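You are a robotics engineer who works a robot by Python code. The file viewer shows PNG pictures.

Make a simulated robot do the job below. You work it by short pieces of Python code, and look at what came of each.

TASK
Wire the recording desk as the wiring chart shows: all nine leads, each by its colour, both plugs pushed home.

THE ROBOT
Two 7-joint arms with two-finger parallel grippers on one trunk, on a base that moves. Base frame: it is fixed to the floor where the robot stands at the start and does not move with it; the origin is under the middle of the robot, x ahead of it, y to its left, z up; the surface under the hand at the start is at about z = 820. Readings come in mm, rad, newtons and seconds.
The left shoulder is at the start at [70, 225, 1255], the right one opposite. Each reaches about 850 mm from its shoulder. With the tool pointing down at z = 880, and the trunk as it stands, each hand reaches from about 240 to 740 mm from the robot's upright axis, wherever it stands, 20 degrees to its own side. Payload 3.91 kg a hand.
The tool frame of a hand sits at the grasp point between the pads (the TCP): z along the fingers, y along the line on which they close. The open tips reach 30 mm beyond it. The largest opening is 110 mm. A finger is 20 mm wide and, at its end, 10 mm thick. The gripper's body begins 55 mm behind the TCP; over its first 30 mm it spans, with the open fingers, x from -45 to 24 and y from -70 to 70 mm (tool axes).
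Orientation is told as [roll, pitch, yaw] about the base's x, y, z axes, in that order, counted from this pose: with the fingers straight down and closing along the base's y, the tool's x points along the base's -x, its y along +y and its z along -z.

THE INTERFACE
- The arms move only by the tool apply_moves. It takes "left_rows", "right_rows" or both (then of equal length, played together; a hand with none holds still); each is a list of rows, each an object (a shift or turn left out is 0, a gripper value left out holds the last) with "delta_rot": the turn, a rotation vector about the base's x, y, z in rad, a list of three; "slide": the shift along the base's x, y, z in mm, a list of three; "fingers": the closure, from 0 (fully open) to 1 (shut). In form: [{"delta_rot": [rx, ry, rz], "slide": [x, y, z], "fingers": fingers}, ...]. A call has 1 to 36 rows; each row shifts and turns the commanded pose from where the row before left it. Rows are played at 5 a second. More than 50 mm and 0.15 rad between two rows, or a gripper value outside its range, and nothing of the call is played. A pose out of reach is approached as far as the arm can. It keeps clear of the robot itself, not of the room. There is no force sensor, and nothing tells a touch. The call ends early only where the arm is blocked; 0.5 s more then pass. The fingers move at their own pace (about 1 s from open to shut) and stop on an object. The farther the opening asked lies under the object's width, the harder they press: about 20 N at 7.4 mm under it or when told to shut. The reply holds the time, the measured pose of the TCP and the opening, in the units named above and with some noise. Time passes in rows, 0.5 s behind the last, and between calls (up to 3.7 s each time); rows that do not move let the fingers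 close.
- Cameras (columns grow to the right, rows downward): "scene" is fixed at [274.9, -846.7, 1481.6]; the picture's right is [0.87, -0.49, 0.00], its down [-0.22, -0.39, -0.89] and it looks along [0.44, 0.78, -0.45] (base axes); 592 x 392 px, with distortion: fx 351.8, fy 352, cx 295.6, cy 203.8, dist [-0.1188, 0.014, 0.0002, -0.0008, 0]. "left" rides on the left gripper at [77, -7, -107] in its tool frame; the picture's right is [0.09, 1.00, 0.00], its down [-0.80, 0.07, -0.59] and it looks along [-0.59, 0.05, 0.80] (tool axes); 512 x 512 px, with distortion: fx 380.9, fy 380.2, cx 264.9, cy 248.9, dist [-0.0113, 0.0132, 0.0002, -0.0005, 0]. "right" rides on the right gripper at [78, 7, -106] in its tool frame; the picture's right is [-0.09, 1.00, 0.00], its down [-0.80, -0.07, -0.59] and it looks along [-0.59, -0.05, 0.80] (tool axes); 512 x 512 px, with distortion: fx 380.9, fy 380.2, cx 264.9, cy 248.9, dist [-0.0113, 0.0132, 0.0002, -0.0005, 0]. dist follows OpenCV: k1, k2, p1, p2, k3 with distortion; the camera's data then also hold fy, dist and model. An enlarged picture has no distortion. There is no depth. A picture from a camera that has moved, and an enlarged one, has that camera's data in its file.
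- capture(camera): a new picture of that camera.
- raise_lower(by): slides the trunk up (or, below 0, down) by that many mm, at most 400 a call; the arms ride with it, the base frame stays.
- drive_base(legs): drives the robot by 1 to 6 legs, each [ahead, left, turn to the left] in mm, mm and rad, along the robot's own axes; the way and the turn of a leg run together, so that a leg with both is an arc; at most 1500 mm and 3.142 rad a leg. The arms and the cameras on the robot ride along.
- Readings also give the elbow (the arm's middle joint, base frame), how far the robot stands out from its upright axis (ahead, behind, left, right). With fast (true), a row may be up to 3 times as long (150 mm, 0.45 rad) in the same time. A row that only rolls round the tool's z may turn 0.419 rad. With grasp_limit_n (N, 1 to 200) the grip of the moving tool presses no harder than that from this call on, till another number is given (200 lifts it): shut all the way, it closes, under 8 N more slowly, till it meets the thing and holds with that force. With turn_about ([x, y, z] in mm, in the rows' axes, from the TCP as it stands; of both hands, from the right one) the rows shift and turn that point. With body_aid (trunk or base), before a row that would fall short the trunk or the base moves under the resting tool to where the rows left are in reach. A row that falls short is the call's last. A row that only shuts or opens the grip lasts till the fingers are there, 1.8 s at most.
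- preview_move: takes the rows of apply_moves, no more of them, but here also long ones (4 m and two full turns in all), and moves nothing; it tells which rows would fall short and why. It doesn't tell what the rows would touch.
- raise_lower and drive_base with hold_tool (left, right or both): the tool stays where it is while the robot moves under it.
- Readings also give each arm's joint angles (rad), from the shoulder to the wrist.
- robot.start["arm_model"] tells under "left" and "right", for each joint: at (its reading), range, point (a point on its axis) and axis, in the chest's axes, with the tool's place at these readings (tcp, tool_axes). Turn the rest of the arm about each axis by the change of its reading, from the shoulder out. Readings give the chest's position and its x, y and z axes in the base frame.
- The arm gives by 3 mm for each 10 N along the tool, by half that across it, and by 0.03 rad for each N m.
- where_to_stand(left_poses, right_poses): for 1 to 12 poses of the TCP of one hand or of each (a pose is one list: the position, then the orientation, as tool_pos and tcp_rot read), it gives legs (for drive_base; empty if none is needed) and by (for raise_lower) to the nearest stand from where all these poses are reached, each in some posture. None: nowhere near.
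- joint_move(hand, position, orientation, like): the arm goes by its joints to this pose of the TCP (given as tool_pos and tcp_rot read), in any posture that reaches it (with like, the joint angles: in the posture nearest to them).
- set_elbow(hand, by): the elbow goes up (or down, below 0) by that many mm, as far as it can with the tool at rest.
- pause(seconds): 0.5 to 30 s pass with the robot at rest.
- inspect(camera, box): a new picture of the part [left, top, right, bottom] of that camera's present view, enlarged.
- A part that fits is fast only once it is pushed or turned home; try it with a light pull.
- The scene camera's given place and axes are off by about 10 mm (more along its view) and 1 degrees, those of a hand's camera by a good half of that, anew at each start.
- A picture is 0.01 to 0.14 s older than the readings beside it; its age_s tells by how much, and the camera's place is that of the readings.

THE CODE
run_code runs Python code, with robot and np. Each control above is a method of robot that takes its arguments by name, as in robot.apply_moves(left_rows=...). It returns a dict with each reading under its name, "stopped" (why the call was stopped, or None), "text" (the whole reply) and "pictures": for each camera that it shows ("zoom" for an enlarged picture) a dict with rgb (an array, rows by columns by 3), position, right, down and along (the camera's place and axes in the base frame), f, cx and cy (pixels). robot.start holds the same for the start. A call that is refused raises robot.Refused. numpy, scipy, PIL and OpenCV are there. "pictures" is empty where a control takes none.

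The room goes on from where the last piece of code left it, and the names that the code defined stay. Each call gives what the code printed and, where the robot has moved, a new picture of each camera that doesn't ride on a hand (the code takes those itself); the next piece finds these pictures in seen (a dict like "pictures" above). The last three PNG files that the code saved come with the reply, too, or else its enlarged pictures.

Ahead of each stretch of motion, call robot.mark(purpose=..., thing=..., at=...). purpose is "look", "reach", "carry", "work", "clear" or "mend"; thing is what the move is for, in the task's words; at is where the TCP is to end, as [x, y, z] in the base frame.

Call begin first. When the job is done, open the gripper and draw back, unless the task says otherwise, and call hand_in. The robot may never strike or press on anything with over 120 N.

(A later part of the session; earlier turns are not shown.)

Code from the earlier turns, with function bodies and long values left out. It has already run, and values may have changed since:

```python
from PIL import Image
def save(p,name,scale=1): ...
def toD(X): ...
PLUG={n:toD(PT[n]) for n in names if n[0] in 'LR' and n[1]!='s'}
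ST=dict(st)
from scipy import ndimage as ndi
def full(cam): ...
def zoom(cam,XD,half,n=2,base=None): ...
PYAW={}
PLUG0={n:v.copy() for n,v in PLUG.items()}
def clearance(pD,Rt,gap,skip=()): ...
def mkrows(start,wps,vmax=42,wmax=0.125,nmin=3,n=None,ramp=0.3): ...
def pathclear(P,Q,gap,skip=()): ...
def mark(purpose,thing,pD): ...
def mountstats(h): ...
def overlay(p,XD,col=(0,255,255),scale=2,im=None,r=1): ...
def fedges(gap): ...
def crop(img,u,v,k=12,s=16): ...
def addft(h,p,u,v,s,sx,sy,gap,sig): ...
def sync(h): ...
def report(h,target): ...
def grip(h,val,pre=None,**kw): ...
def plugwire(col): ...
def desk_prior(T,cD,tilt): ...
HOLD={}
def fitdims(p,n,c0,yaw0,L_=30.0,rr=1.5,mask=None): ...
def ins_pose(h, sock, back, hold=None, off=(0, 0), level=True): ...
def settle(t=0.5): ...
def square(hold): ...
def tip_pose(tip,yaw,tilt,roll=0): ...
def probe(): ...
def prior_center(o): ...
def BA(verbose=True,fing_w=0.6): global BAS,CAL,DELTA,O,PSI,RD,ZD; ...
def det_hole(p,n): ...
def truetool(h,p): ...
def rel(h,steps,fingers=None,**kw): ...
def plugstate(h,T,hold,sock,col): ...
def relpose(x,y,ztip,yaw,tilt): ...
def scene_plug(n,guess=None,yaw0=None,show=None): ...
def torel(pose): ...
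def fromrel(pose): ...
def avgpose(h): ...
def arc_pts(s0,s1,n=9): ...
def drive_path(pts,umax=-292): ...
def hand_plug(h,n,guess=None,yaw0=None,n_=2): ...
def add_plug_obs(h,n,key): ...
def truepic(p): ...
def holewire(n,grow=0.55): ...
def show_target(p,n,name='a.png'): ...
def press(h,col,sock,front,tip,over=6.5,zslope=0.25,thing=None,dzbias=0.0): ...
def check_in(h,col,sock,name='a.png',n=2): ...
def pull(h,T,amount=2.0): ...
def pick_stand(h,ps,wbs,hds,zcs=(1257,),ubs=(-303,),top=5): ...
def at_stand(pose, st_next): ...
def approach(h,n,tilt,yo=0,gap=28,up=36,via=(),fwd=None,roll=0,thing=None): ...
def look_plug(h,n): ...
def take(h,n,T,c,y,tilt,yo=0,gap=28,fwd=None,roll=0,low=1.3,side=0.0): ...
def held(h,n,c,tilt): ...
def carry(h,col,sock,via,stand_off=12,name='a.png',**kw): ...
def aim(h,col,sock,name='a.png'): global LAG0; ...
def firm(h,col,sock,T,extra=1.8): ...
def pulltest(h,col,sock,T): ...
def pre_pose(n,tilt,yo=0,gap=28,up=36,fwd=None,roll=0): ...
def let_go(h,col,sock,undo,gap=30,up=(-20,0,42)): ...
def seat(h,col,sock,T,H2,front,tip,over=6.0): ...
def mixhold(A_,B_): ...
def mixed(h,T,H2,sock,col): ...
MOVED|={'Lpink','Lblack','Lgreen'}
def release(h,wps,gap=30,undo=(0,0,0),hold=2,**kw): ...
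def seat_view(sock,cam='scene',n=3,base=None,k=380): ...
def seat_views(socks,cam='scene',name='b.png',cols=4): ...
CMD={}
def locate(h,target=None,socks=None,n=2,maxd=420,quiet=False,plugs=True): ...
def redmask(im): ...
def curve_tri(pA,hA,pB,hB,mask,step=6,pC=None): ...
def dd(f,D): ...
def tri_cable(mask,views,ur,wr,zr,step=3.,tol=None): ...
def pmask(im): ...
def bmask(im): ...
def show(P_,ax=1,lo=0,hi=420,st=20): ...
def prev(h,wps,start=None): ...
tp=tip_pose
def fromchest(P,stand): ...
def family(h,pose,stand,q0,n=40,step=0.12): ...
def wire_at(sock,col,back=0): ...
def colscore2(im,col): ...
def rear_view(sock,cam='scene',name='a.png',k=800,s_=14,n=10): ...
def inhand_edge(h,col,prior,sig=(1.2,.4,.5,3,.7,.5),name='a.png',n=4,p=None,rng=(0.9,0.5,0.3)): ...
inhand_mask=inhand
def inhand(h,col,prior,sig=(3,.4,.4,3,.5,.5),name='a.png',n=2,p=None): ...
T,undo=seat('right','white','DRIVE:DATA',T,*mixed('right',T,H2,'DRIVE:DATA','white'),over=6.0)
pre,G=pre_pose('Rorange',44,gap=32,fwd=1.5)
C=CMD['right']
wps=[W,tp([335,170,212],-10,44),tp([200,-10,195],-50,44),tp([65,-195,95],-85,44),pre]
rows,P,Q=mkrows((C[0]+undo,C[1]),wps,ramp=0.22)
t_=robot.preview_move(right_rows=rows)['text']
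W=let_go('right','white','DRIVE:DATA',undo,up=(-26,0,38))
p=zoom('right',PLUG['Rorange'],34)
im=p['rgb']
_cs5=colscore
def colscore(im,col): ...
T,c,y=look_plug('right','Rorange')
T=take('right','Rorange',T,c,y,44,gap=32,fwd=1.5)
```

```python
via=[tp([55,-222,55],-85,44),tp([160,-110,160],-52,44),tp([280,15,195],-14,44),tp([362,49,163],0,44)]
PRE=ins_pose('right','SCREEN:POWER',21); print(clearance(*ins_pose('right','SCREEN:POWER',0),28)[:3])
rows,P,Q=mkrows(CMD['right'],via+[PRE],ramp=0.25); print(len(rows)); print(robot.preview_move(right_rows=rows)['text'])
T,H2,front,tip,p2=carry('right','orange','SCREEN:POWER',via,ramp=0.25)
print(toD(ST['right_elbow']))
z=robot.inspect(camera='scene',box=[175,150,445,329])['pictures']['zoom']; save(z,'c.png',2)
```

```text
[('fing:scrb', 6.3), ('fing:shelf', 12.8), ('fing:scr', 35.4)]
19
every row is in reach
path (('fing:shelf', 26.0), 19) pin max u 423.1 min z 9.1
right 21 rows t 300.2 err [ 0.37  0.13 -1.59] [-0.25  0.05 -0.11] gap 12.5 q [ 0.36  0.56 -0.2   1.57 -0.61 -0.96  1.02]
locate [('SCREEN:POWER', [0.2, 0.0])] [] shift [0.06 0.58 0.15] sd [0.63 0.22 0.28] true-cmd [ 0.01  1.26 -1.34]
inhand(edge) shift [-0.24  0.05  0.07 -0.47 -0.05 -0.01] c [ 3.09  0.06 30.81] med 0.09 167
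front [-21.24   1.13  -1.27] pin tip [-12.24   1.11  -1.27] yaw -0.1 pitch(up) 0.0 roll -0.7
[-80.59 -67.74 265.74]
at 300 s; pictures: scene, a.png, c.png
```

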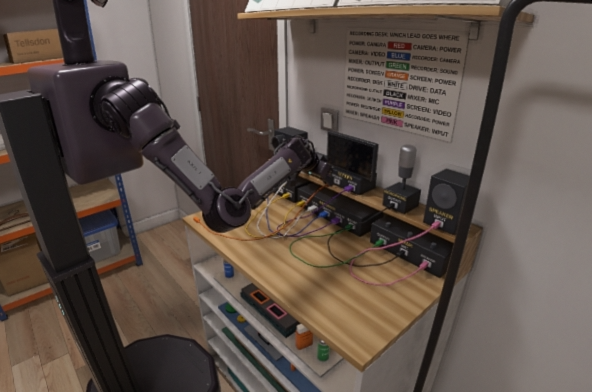

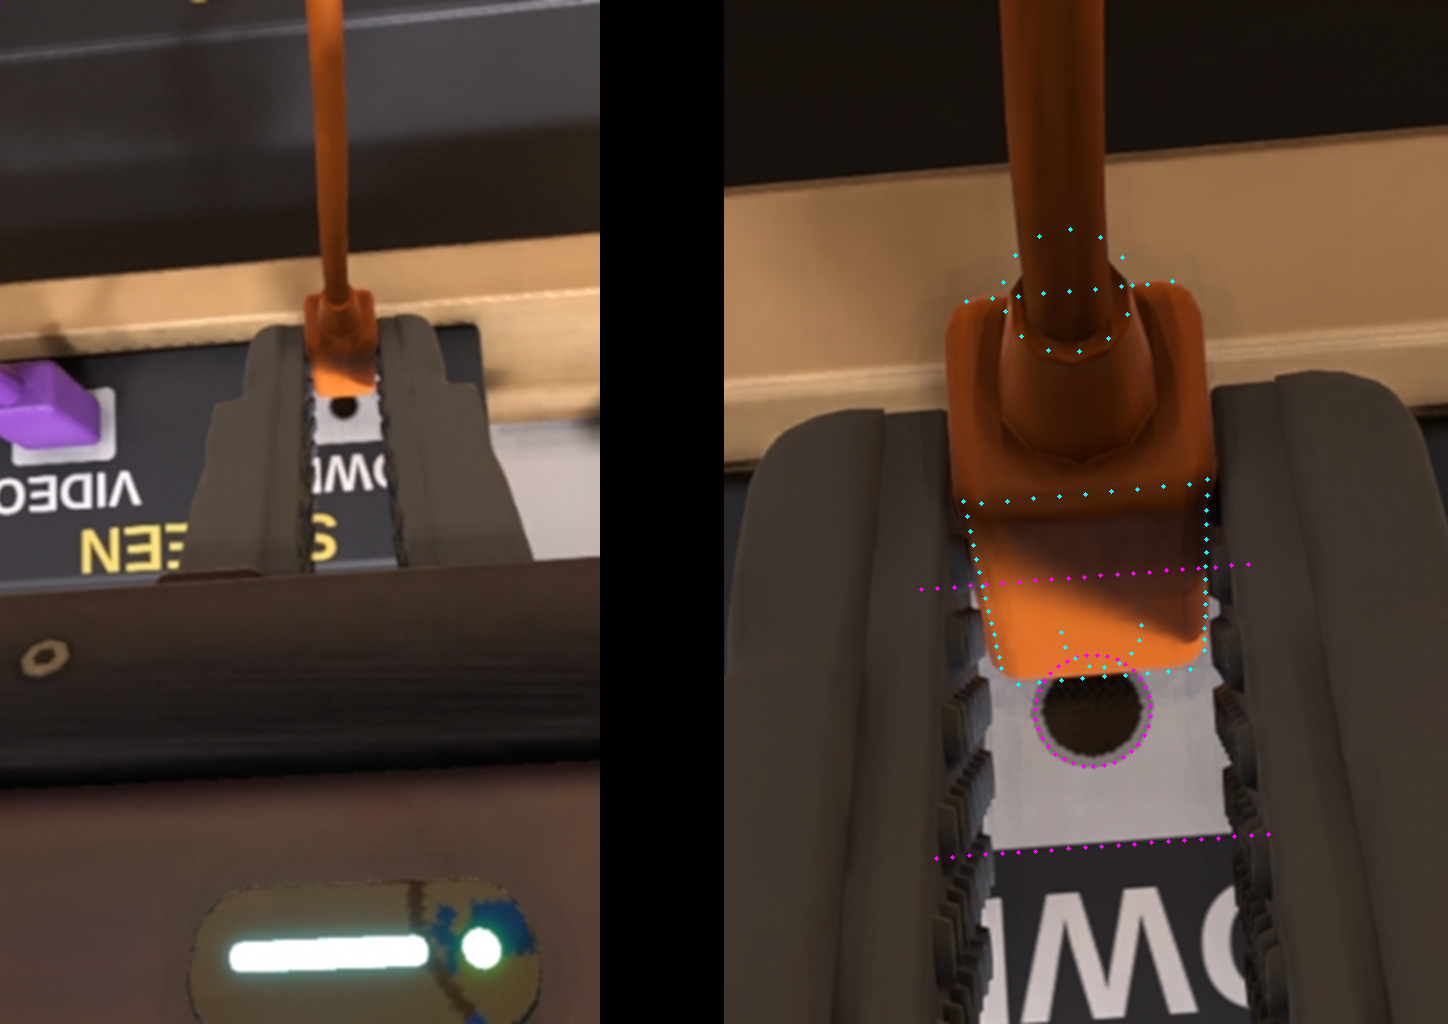

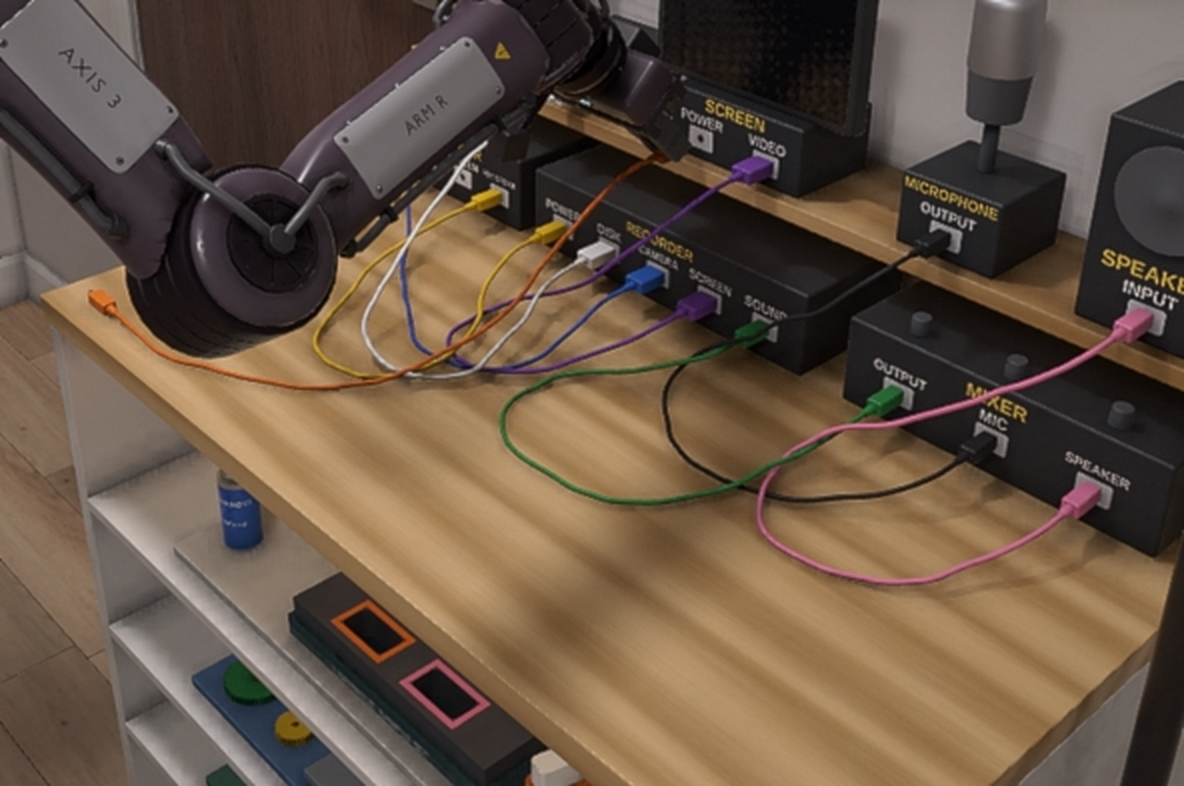

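```python
T=(T[0]+np.array([0,0,0.1]),T[1])
T,undo=seat('right','orange','SCREEN:POWER',T,*mixed('right',T,H2,'SCREEN:POWER','orange'),over=6.0)
rear_view('SCREEN:POWER',name='b.png')
MOVED.add('Lorange'); im2=scene_plug('Lorange'); Image.fromarray(im2).save('c.png')
```

```text
front [-21.12   1.13  -1.21] pin tip [-12.12   1.11  -1.21] yaw -0.1 pitch(up) 0.0 roll -0.5
t 302.0 gap 12.4 read-cmd [-5.88  1.76  1.  ]
locate [] [('SCREEN:POWER', None)] shift [0. 0. 0.] sd [0.65 0.65 0.65] true-cmd [-6.06  1.55  0.94]
front [-0.78  0.29  0.39] pin tip [8.22 0.28 0.32] yaw -0.0 pitch(up) -0.5 roll -0.5
lag [-6.07  0.29  2.29]
t 302.5 gap 12.5 read-cmd [-7.58  1.74  1.45]
extra press: reading moved [ 0.1  -0.02  0.  ] seen [ 0.2   0.08 -0.39] lag [-7.61  0.43  2.43]
front [-0.58  0.37  0.  ] pin tip [ 8.42  0.36 -0.1 ] yaw -0.1 pitch(up) -0.6 roll -0.5
t 303.6 gap 12.4 read-cmd [ 1.72  1.7  -1.52]
pull [-9.61  0.    2.56] reading moved [-0.31 -0.03 -0.4 ]
after pull seen [-0.13 -0.12  0.15] lag [ 1.6   0.18 -0.37]
Lorange [ 36.48 375.8    6.  ] 87.7 0.31
at 304 s; pictures: scene, a.png, b.png, c.png
```

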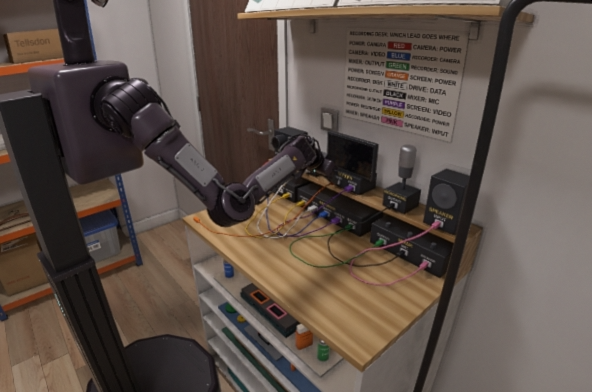

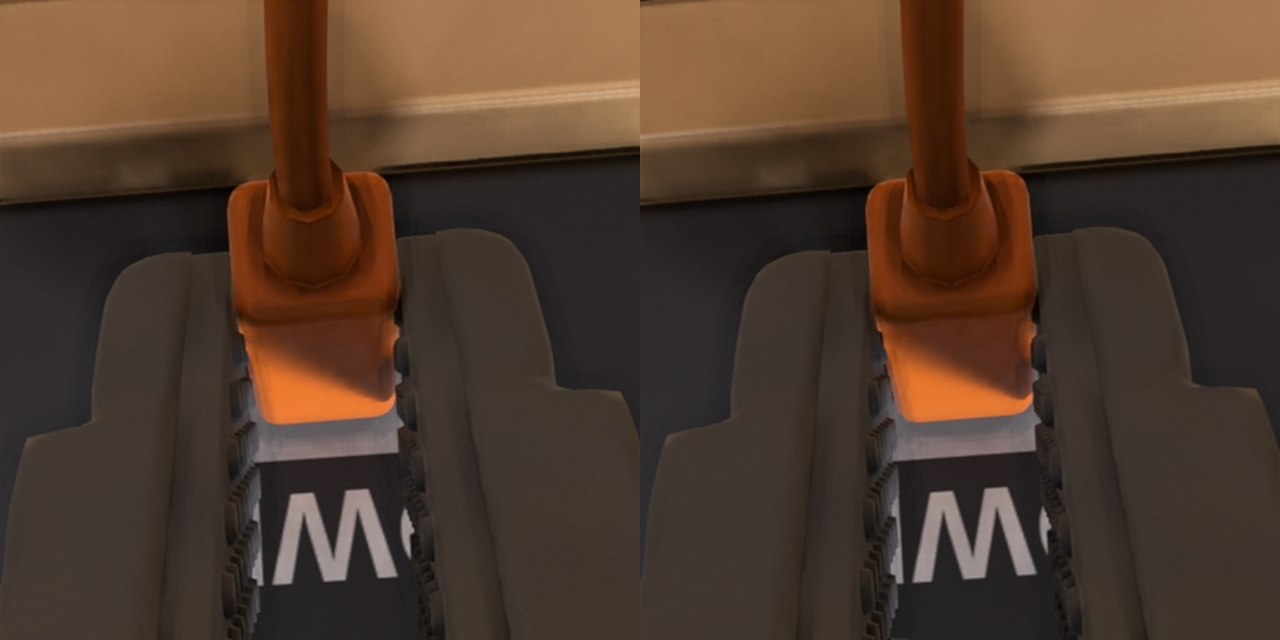

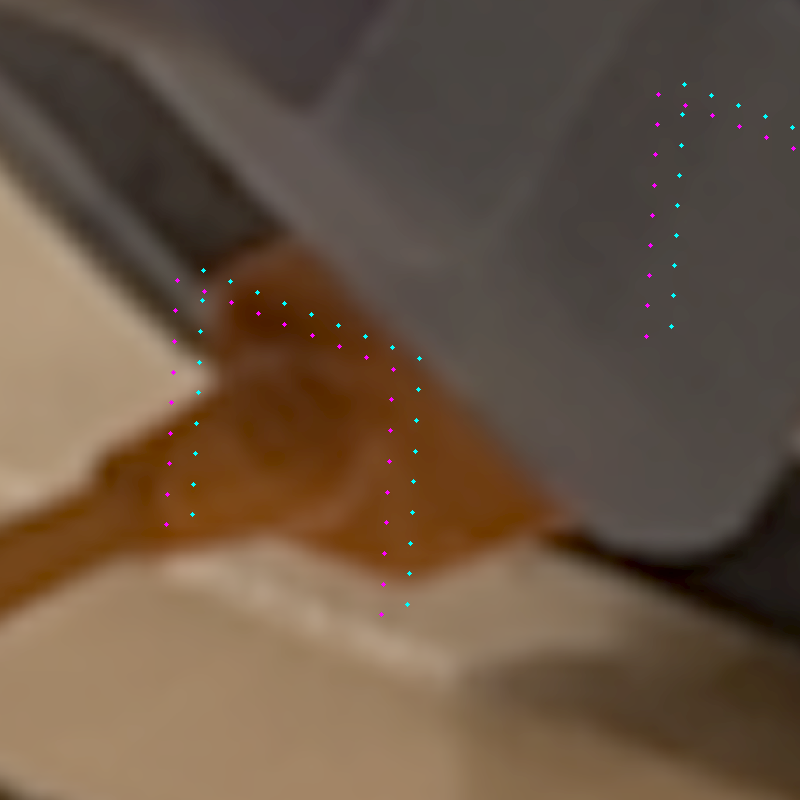

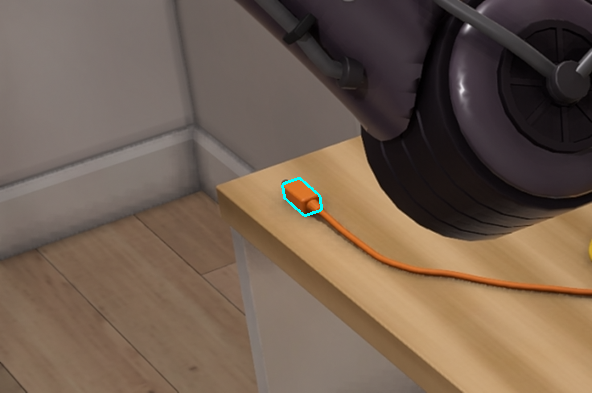

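```python
PLUG['Lorange']=np.array([36.3,374.8,6]); PYAW['Lorange']=88.5
pre,G=pre_pose('Lorange',44,gap=28,fwd=1.5)
C=CMD['right']; W=(C[0]+undo+np.array([-26,0,38]),C[1])
wps=[W,tp([320,95,215],14,44),tp([165,250,180],56,44),tp([55,350,88],85,44),pre]
rows,P,Q=mkrows((C[0]+undo,C[1]),wps,ramp=0.22); print(len(rows),pathclear(P,Q,28)); t_=robot.preview_move(right_rows=rows)['text']; print(t_)
assert t_.startswith('every row')
W=let_go('right','orange','SCREEN:POWER',undo,up=(-26,0,38))
mark('reach','orange lead, left plug',G[0])
release('right',wps,undo=undo,gap=28,ramp=0.22)
T,c,y=look_plug('right','Lorange'); print(toD(ST['right_elbow']))
```

```text
18 (('fing:scrb', 6.5), 0)
every row is in reach
clear (('fing:scrb', 17.7), 0)
right 23 rows t 308.9 err [0.46 1.56 0.22] gap 27.8 q [ 0.07  0.51 -0.65  1.9  -0.98 -0.5   0.42]
locate [] [] shift [0. 0. 0.] sd [0.65 0.65 0.65] true-cmd [ 0.76  0.47 -0.69]
Lorange [ 35.87 374.42   6.  ] was [ 36.3 374.8   6. ] 89.6 med 0.11
[-153.85  -57.85  231.04]
at 309 s; pictures: scene, a.png
```

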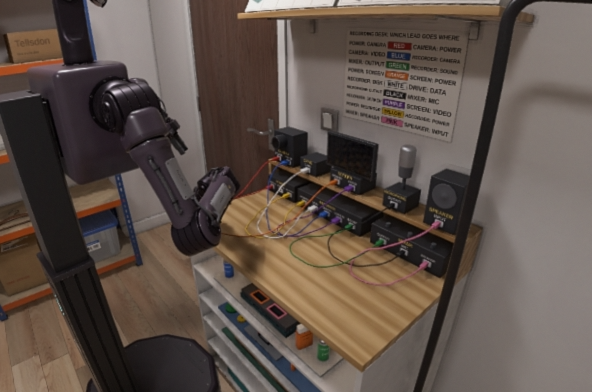

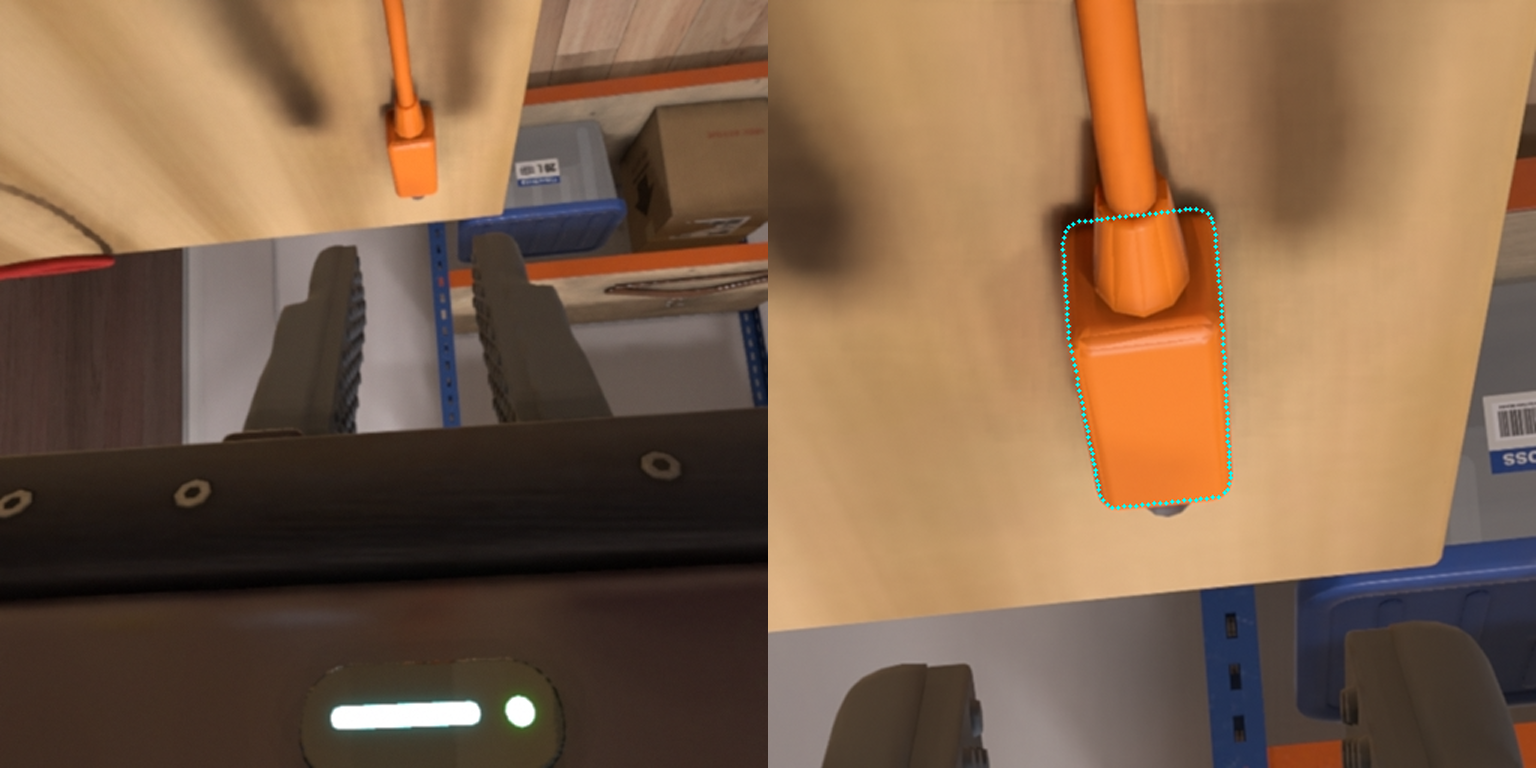

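```python
T=take('right','Lorange',T,c,y,44,gap=28,fwd=1.5)
bl=full('left'); sc=robot.inspect(camera='scene',box=[200,140,360,270])['pictures']['zoom']
save(bl,'b.png',2); save(sc,'c.png',2)
print('blue'); PB=tri_cable(bmask,[(bl,'left',1.2),(sc,'scene',3)],(180,400),(150,350),(2,170),step=2.5); show(PB,2,0,170,15)
print('red'); PR=tri_cable(redmask,[(bl,'left',1.2),(sc,'scene',3)],(140,400),(330,400),(35,170),step=2.5); show(PR,2,30,170,15)
```

```text
(('body:power', 308.4), 4)
t 310.8 gap 12.2
locate [] [] shift [0. 0. 0.] sd [0.65 0.65 0.65] true-cmd [-0.42 -0.77 -0.52]
inhand(edge) shift [ 0.08  0.08  0.59  0.24 -1.06 -0.04] c [ 1.26  0.08 30.36] med 0.08 139
tip ahead of plug centre 0.7, above 1.1
blue
30 [[195.0, 150.0, 42.0]]
75 [[328.0, 307.0, 89.0]]
90 [[331.0, 310.0, 99.0], [262.0, 227.0, 101.0]]
105 [[265.0, 230.0, 109.0], [341.0, 312.0, 113.0]]
120 [[353.0, 314.0, 128.0]]
135 [[380.0, 318.0, 144.0]]
150 [[396.0, 318.0, 155.0]]
red
30 [[376.0, 385.0, 37.0]]
45 [[226.0, 338.0, 55.0]]
60 [[224.0, 346.0, 65.0]]
75 [[228.0, 352.0, 75.0]]
90 [[284.0, 360.0, 100.0]]
105 [[301.0, 363.0, 112.0]]
120 [[329.0, 369.0, 127.0]]
135 [[367.0, 376.0, 143.0]]
150 [[387.0, 379.0, 151.0]]
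at 311 s; pictures: scene, a.png, b.png, c.png
```

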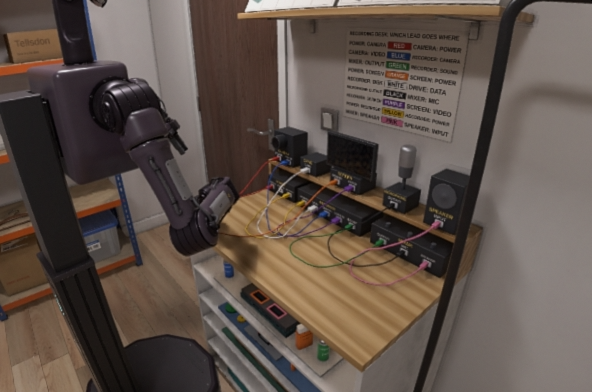

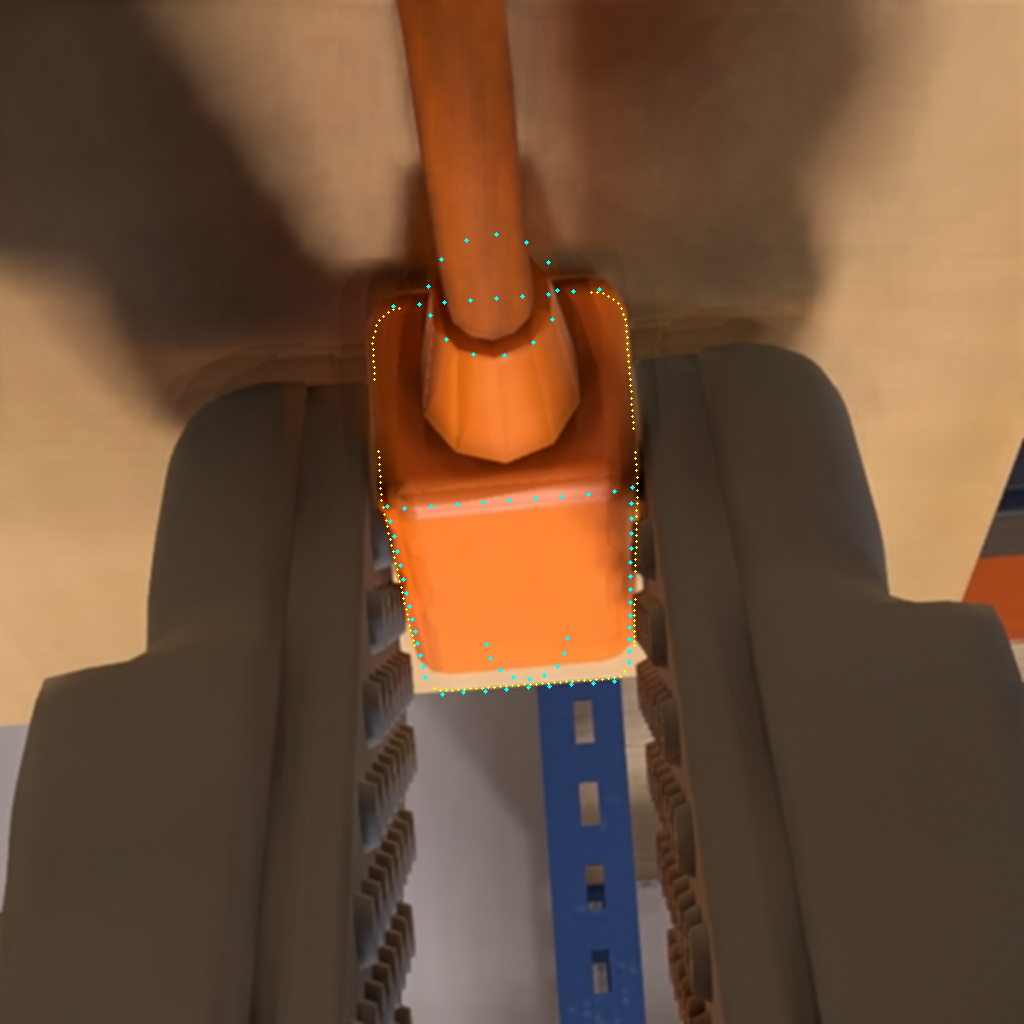

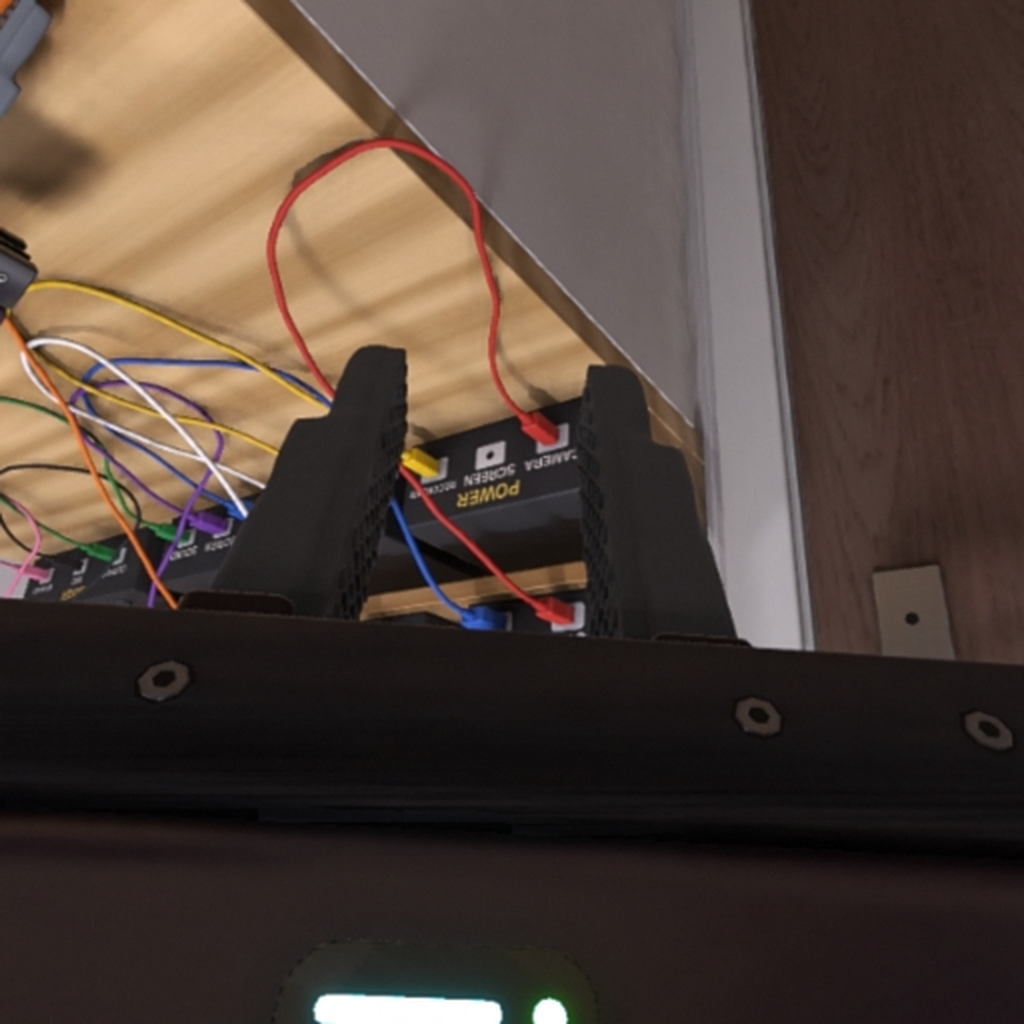

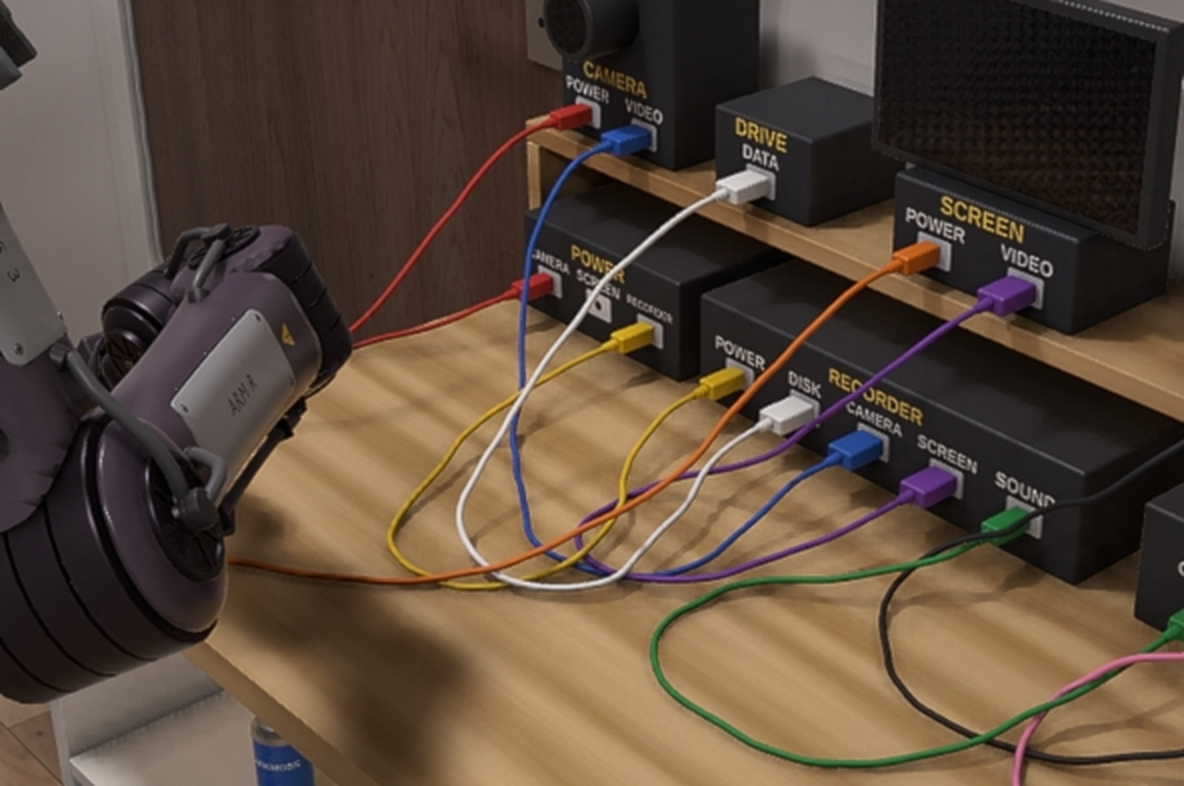

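```python
pri=desk_prior(T,np.array([c[0],c[1],6.0]),44); print(pri[0])
Hm,_=inhand_mask('right','orange',pri,sig=(1.2,.4,.7,3,.7,.5),name='b.png')
Hh,_=inhand_edge('right','orange',square(Hm),rng=(0.45,0.3),name='a.png'); HOLD['right']=square(Hh)
```

```text
[ 1.73  0.   30.74]
inhand shift [-0.94 -0.04  0.   -0.91  0.14  0.1 ] c [ 2.4  -0.04 30.09] med 0.07
inhand(edge) shift [-0.01  0.11  0.11  0.12  0.1  -0.07] c [ 2.33  0.07 30.  ] med 0.06 150
at 311 s; pictures: b.png, a.png
```

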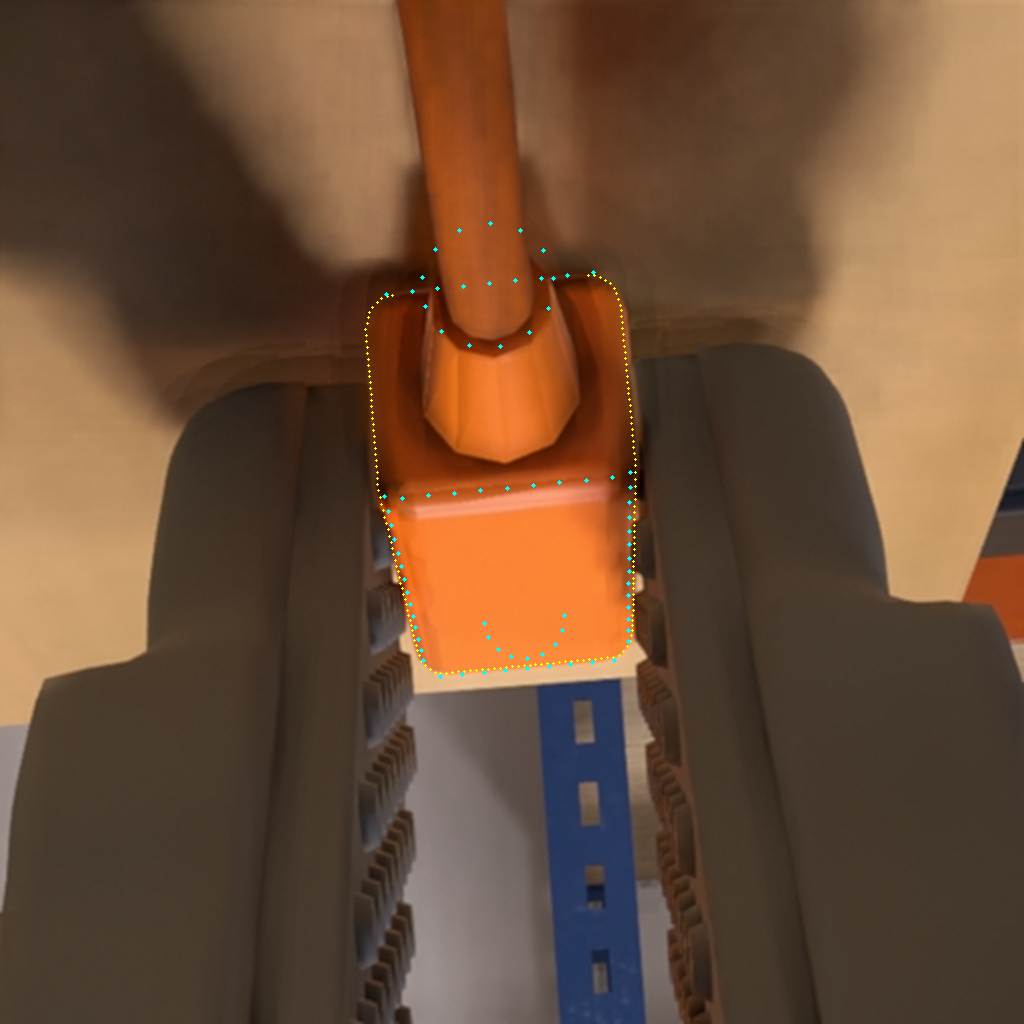

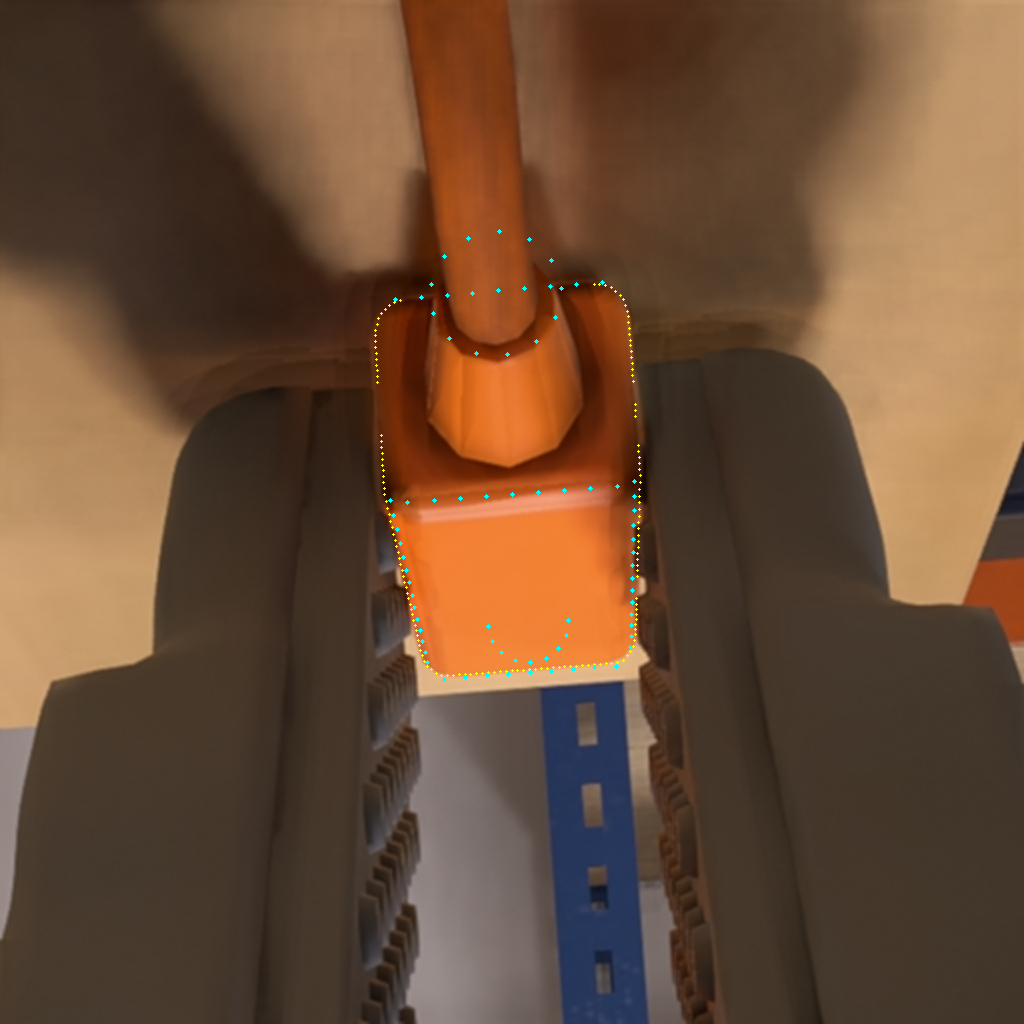

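```python
via=[tp([50,372,55],82,44),tp([150,345,138],38,44),tp([260,335,125],5,44),tp([328,333,73],0,44),tp([357,329,41],0,44)]
PRE=ins_pose('right','POWER:SCREEN',21); print(clearance(*ins_pose('right','POWER:SCREEN',0),26)[:3])
rows,P,Q=mkrows(CMD['right'],via+[PRE],ramp=0.28); print(len(rows)); print(robot.preview_move(right_rows=rows)['text'])
T,H2,front,tip,p2=carry('right','orange','POWER:SCREEN',via,ramp=0.28)
print(toD(ST['right_elbow']))
z=robot.inspect(camera='scene',box=[215,140,375,246])['pictures']['zoom']; save(z,'c.png',2); save(full('left'),'b.png',2)
```

```text
[('fing:power', 6.2), ('fing:desk', 24.3), ('body:desk', 58.4)]
21
every row is in reach
path (('fing:power', 27.2), 21) pin max u 388.0 min z 7.7
right 23 rows t 315.5 err [-0.23  0.74  0.68] [-0.25  0.12  0.23] gap 12.2 q [ 0.59  0.15 -0.99  1.15  0.21 -0.98  0.9 ]
locate [] [('POWER:SCREEN', None)] shift [0. 0. 0.] sd [0.65 0.65 0.65] true-cmd [-0.44  0.77  0.13]
inhand(edge) shift [-0.22 -0.03  0.02 -0.73 -0.53  0.12] c [ 2.48  0.04 29.83] med 0.07 157
front [-21.69   0.75   0.25] pin tip [-12.69   0.78   0.32] yaw 0.2 pitch(up) 0.5 roll -1.0
[-28.13  66.61 255.44]
at 316 s; pictures: scene, a.png, c.png, b.png
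```

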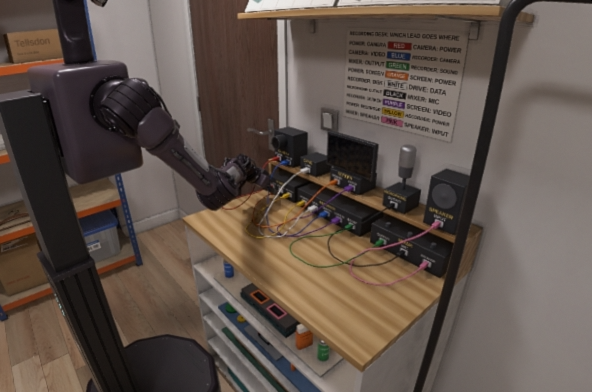

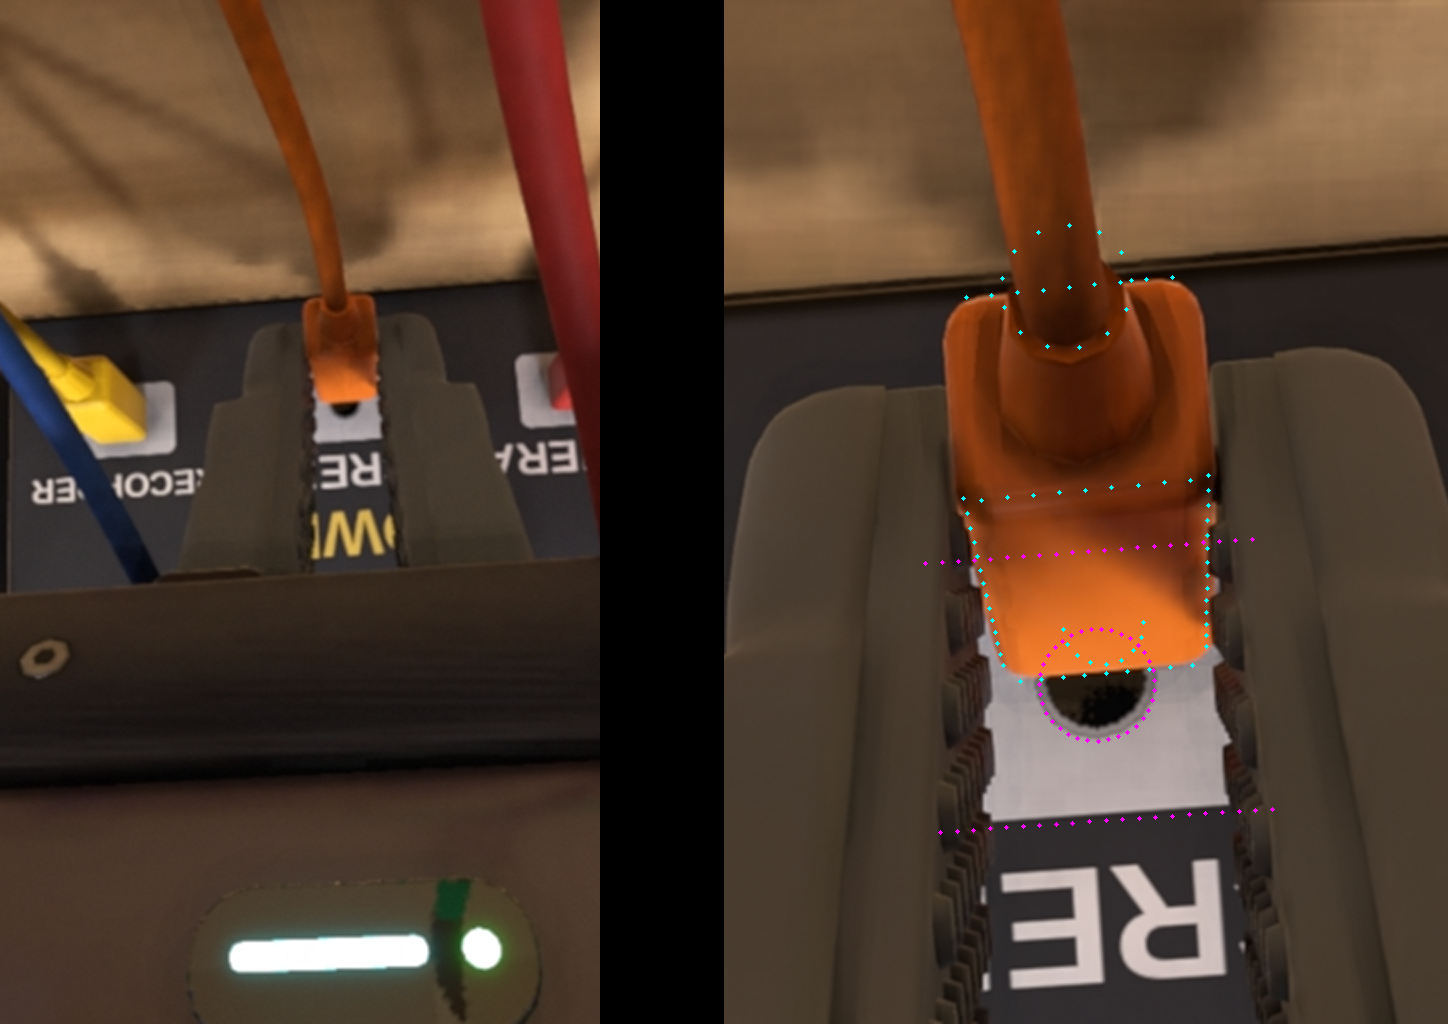

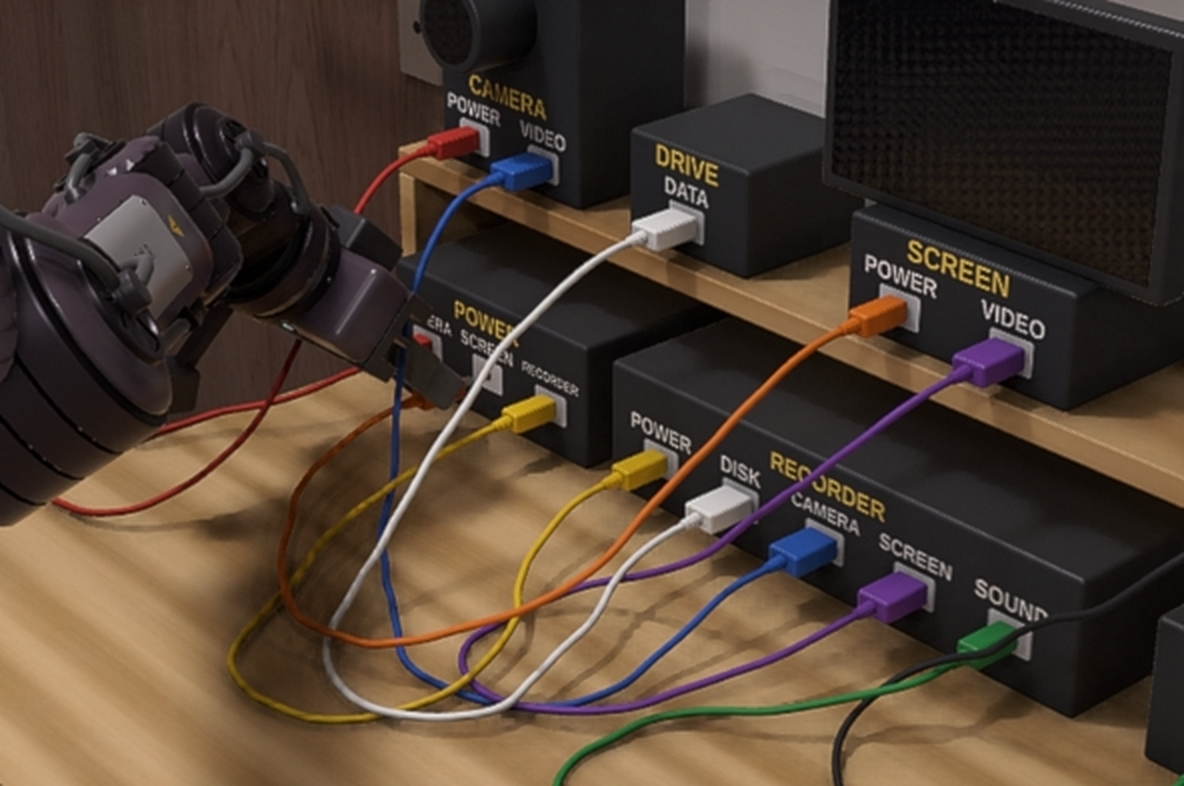

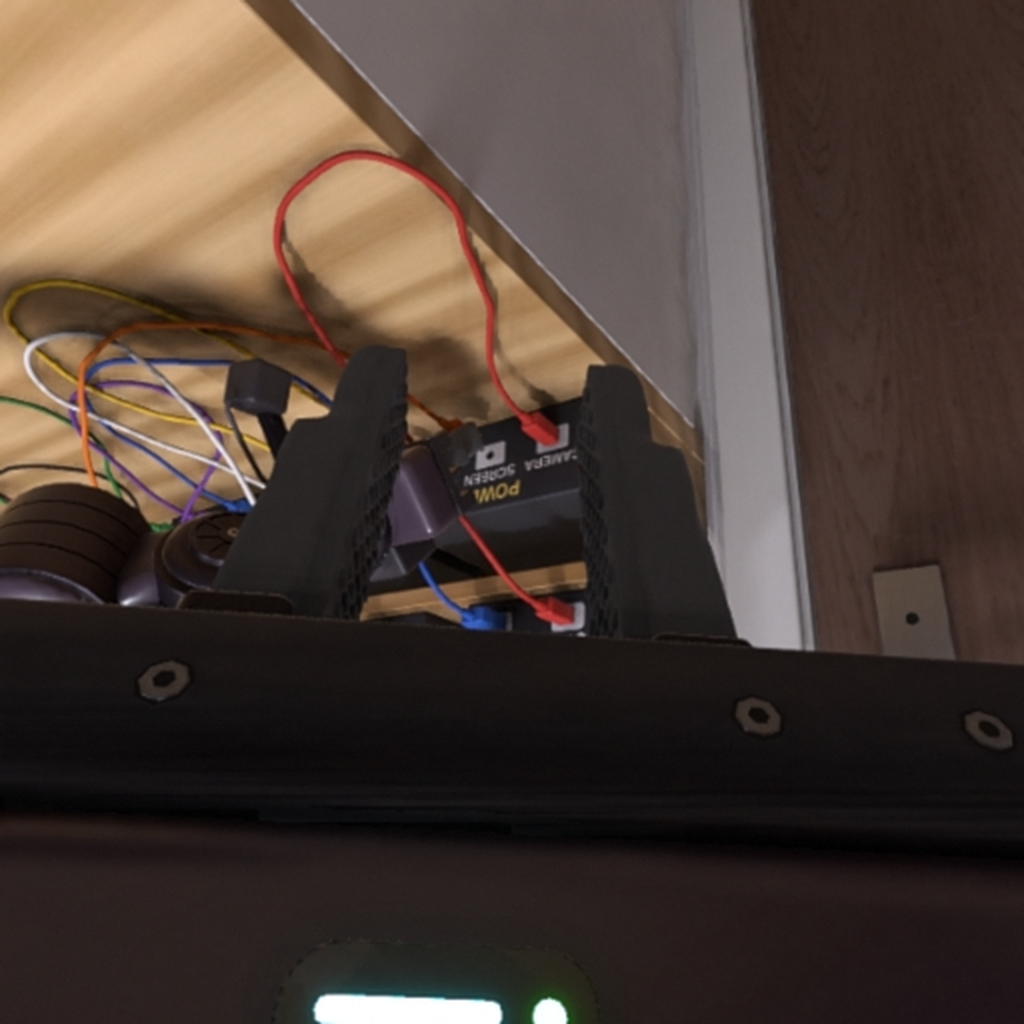

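```python
T=(T[0]+np.array([0,0.12,0.35]),T[1]); LAG0=T[0]-CMD['right'][0]
T,undo=seat('right','orange','POWER:SCREEN',T,*mixed('right',T,H2,'POWER:SCREEN','orange'),over=6.0)
rear_view('POWER:SCREEN',name='b.png')
z=robot.inspect(camera='left',box=[100,130,330,360])['pictures']['zoom']; save(z,'c.png',2)
```

```text
front [-21.58   0.85   0.52] pin tip [-12.58   0.88   0.55] yaw 0.2 pitch(up) 0.2 roll -0.6
t 317.6 gap 12.1 read-cmd [-6.23  0.22  3.02]
locate [] [('POWER:SCREEN', None)] shift [0. 0. 0.] sd [0.65 0.65 0.65] true-cmd [-7.78  0.7   2.2 ]
front [-2.07 -0.36 -0.14] pin tip [ 6.93 -0.35 -0.21] yaw 0.0 pitch(up) -0.4 roll -0.4
lag [-7.34 -0.18  1.72]
t 318.0 gap 12.1 read-cmd [-7.91  0.3   3.57]
extra press: reading moved [0.12 0.08 0.1 ] seen [ 0.28 -0.13  0.38] lag [-8.77 -0.35  2.67]
front [-1.79 -0.48  0.23] pin tip [ 7.21 -0.46  0.14] yaw 0.1 pitch(up) -0.6 roll -0.5
t 318.9 gap 12.1 read-cmd [2.52 0.17 0.41]
pull [-10.77   0.     2.77] reading moved [-0.34 -0.13 -0.4 ]
after pull seen [ 0.59 -0.5  -0.24] lag [ 2.31 -0.94 -0.75]
at 319 s; pictures: scene, a.png, b.png, c.png
```

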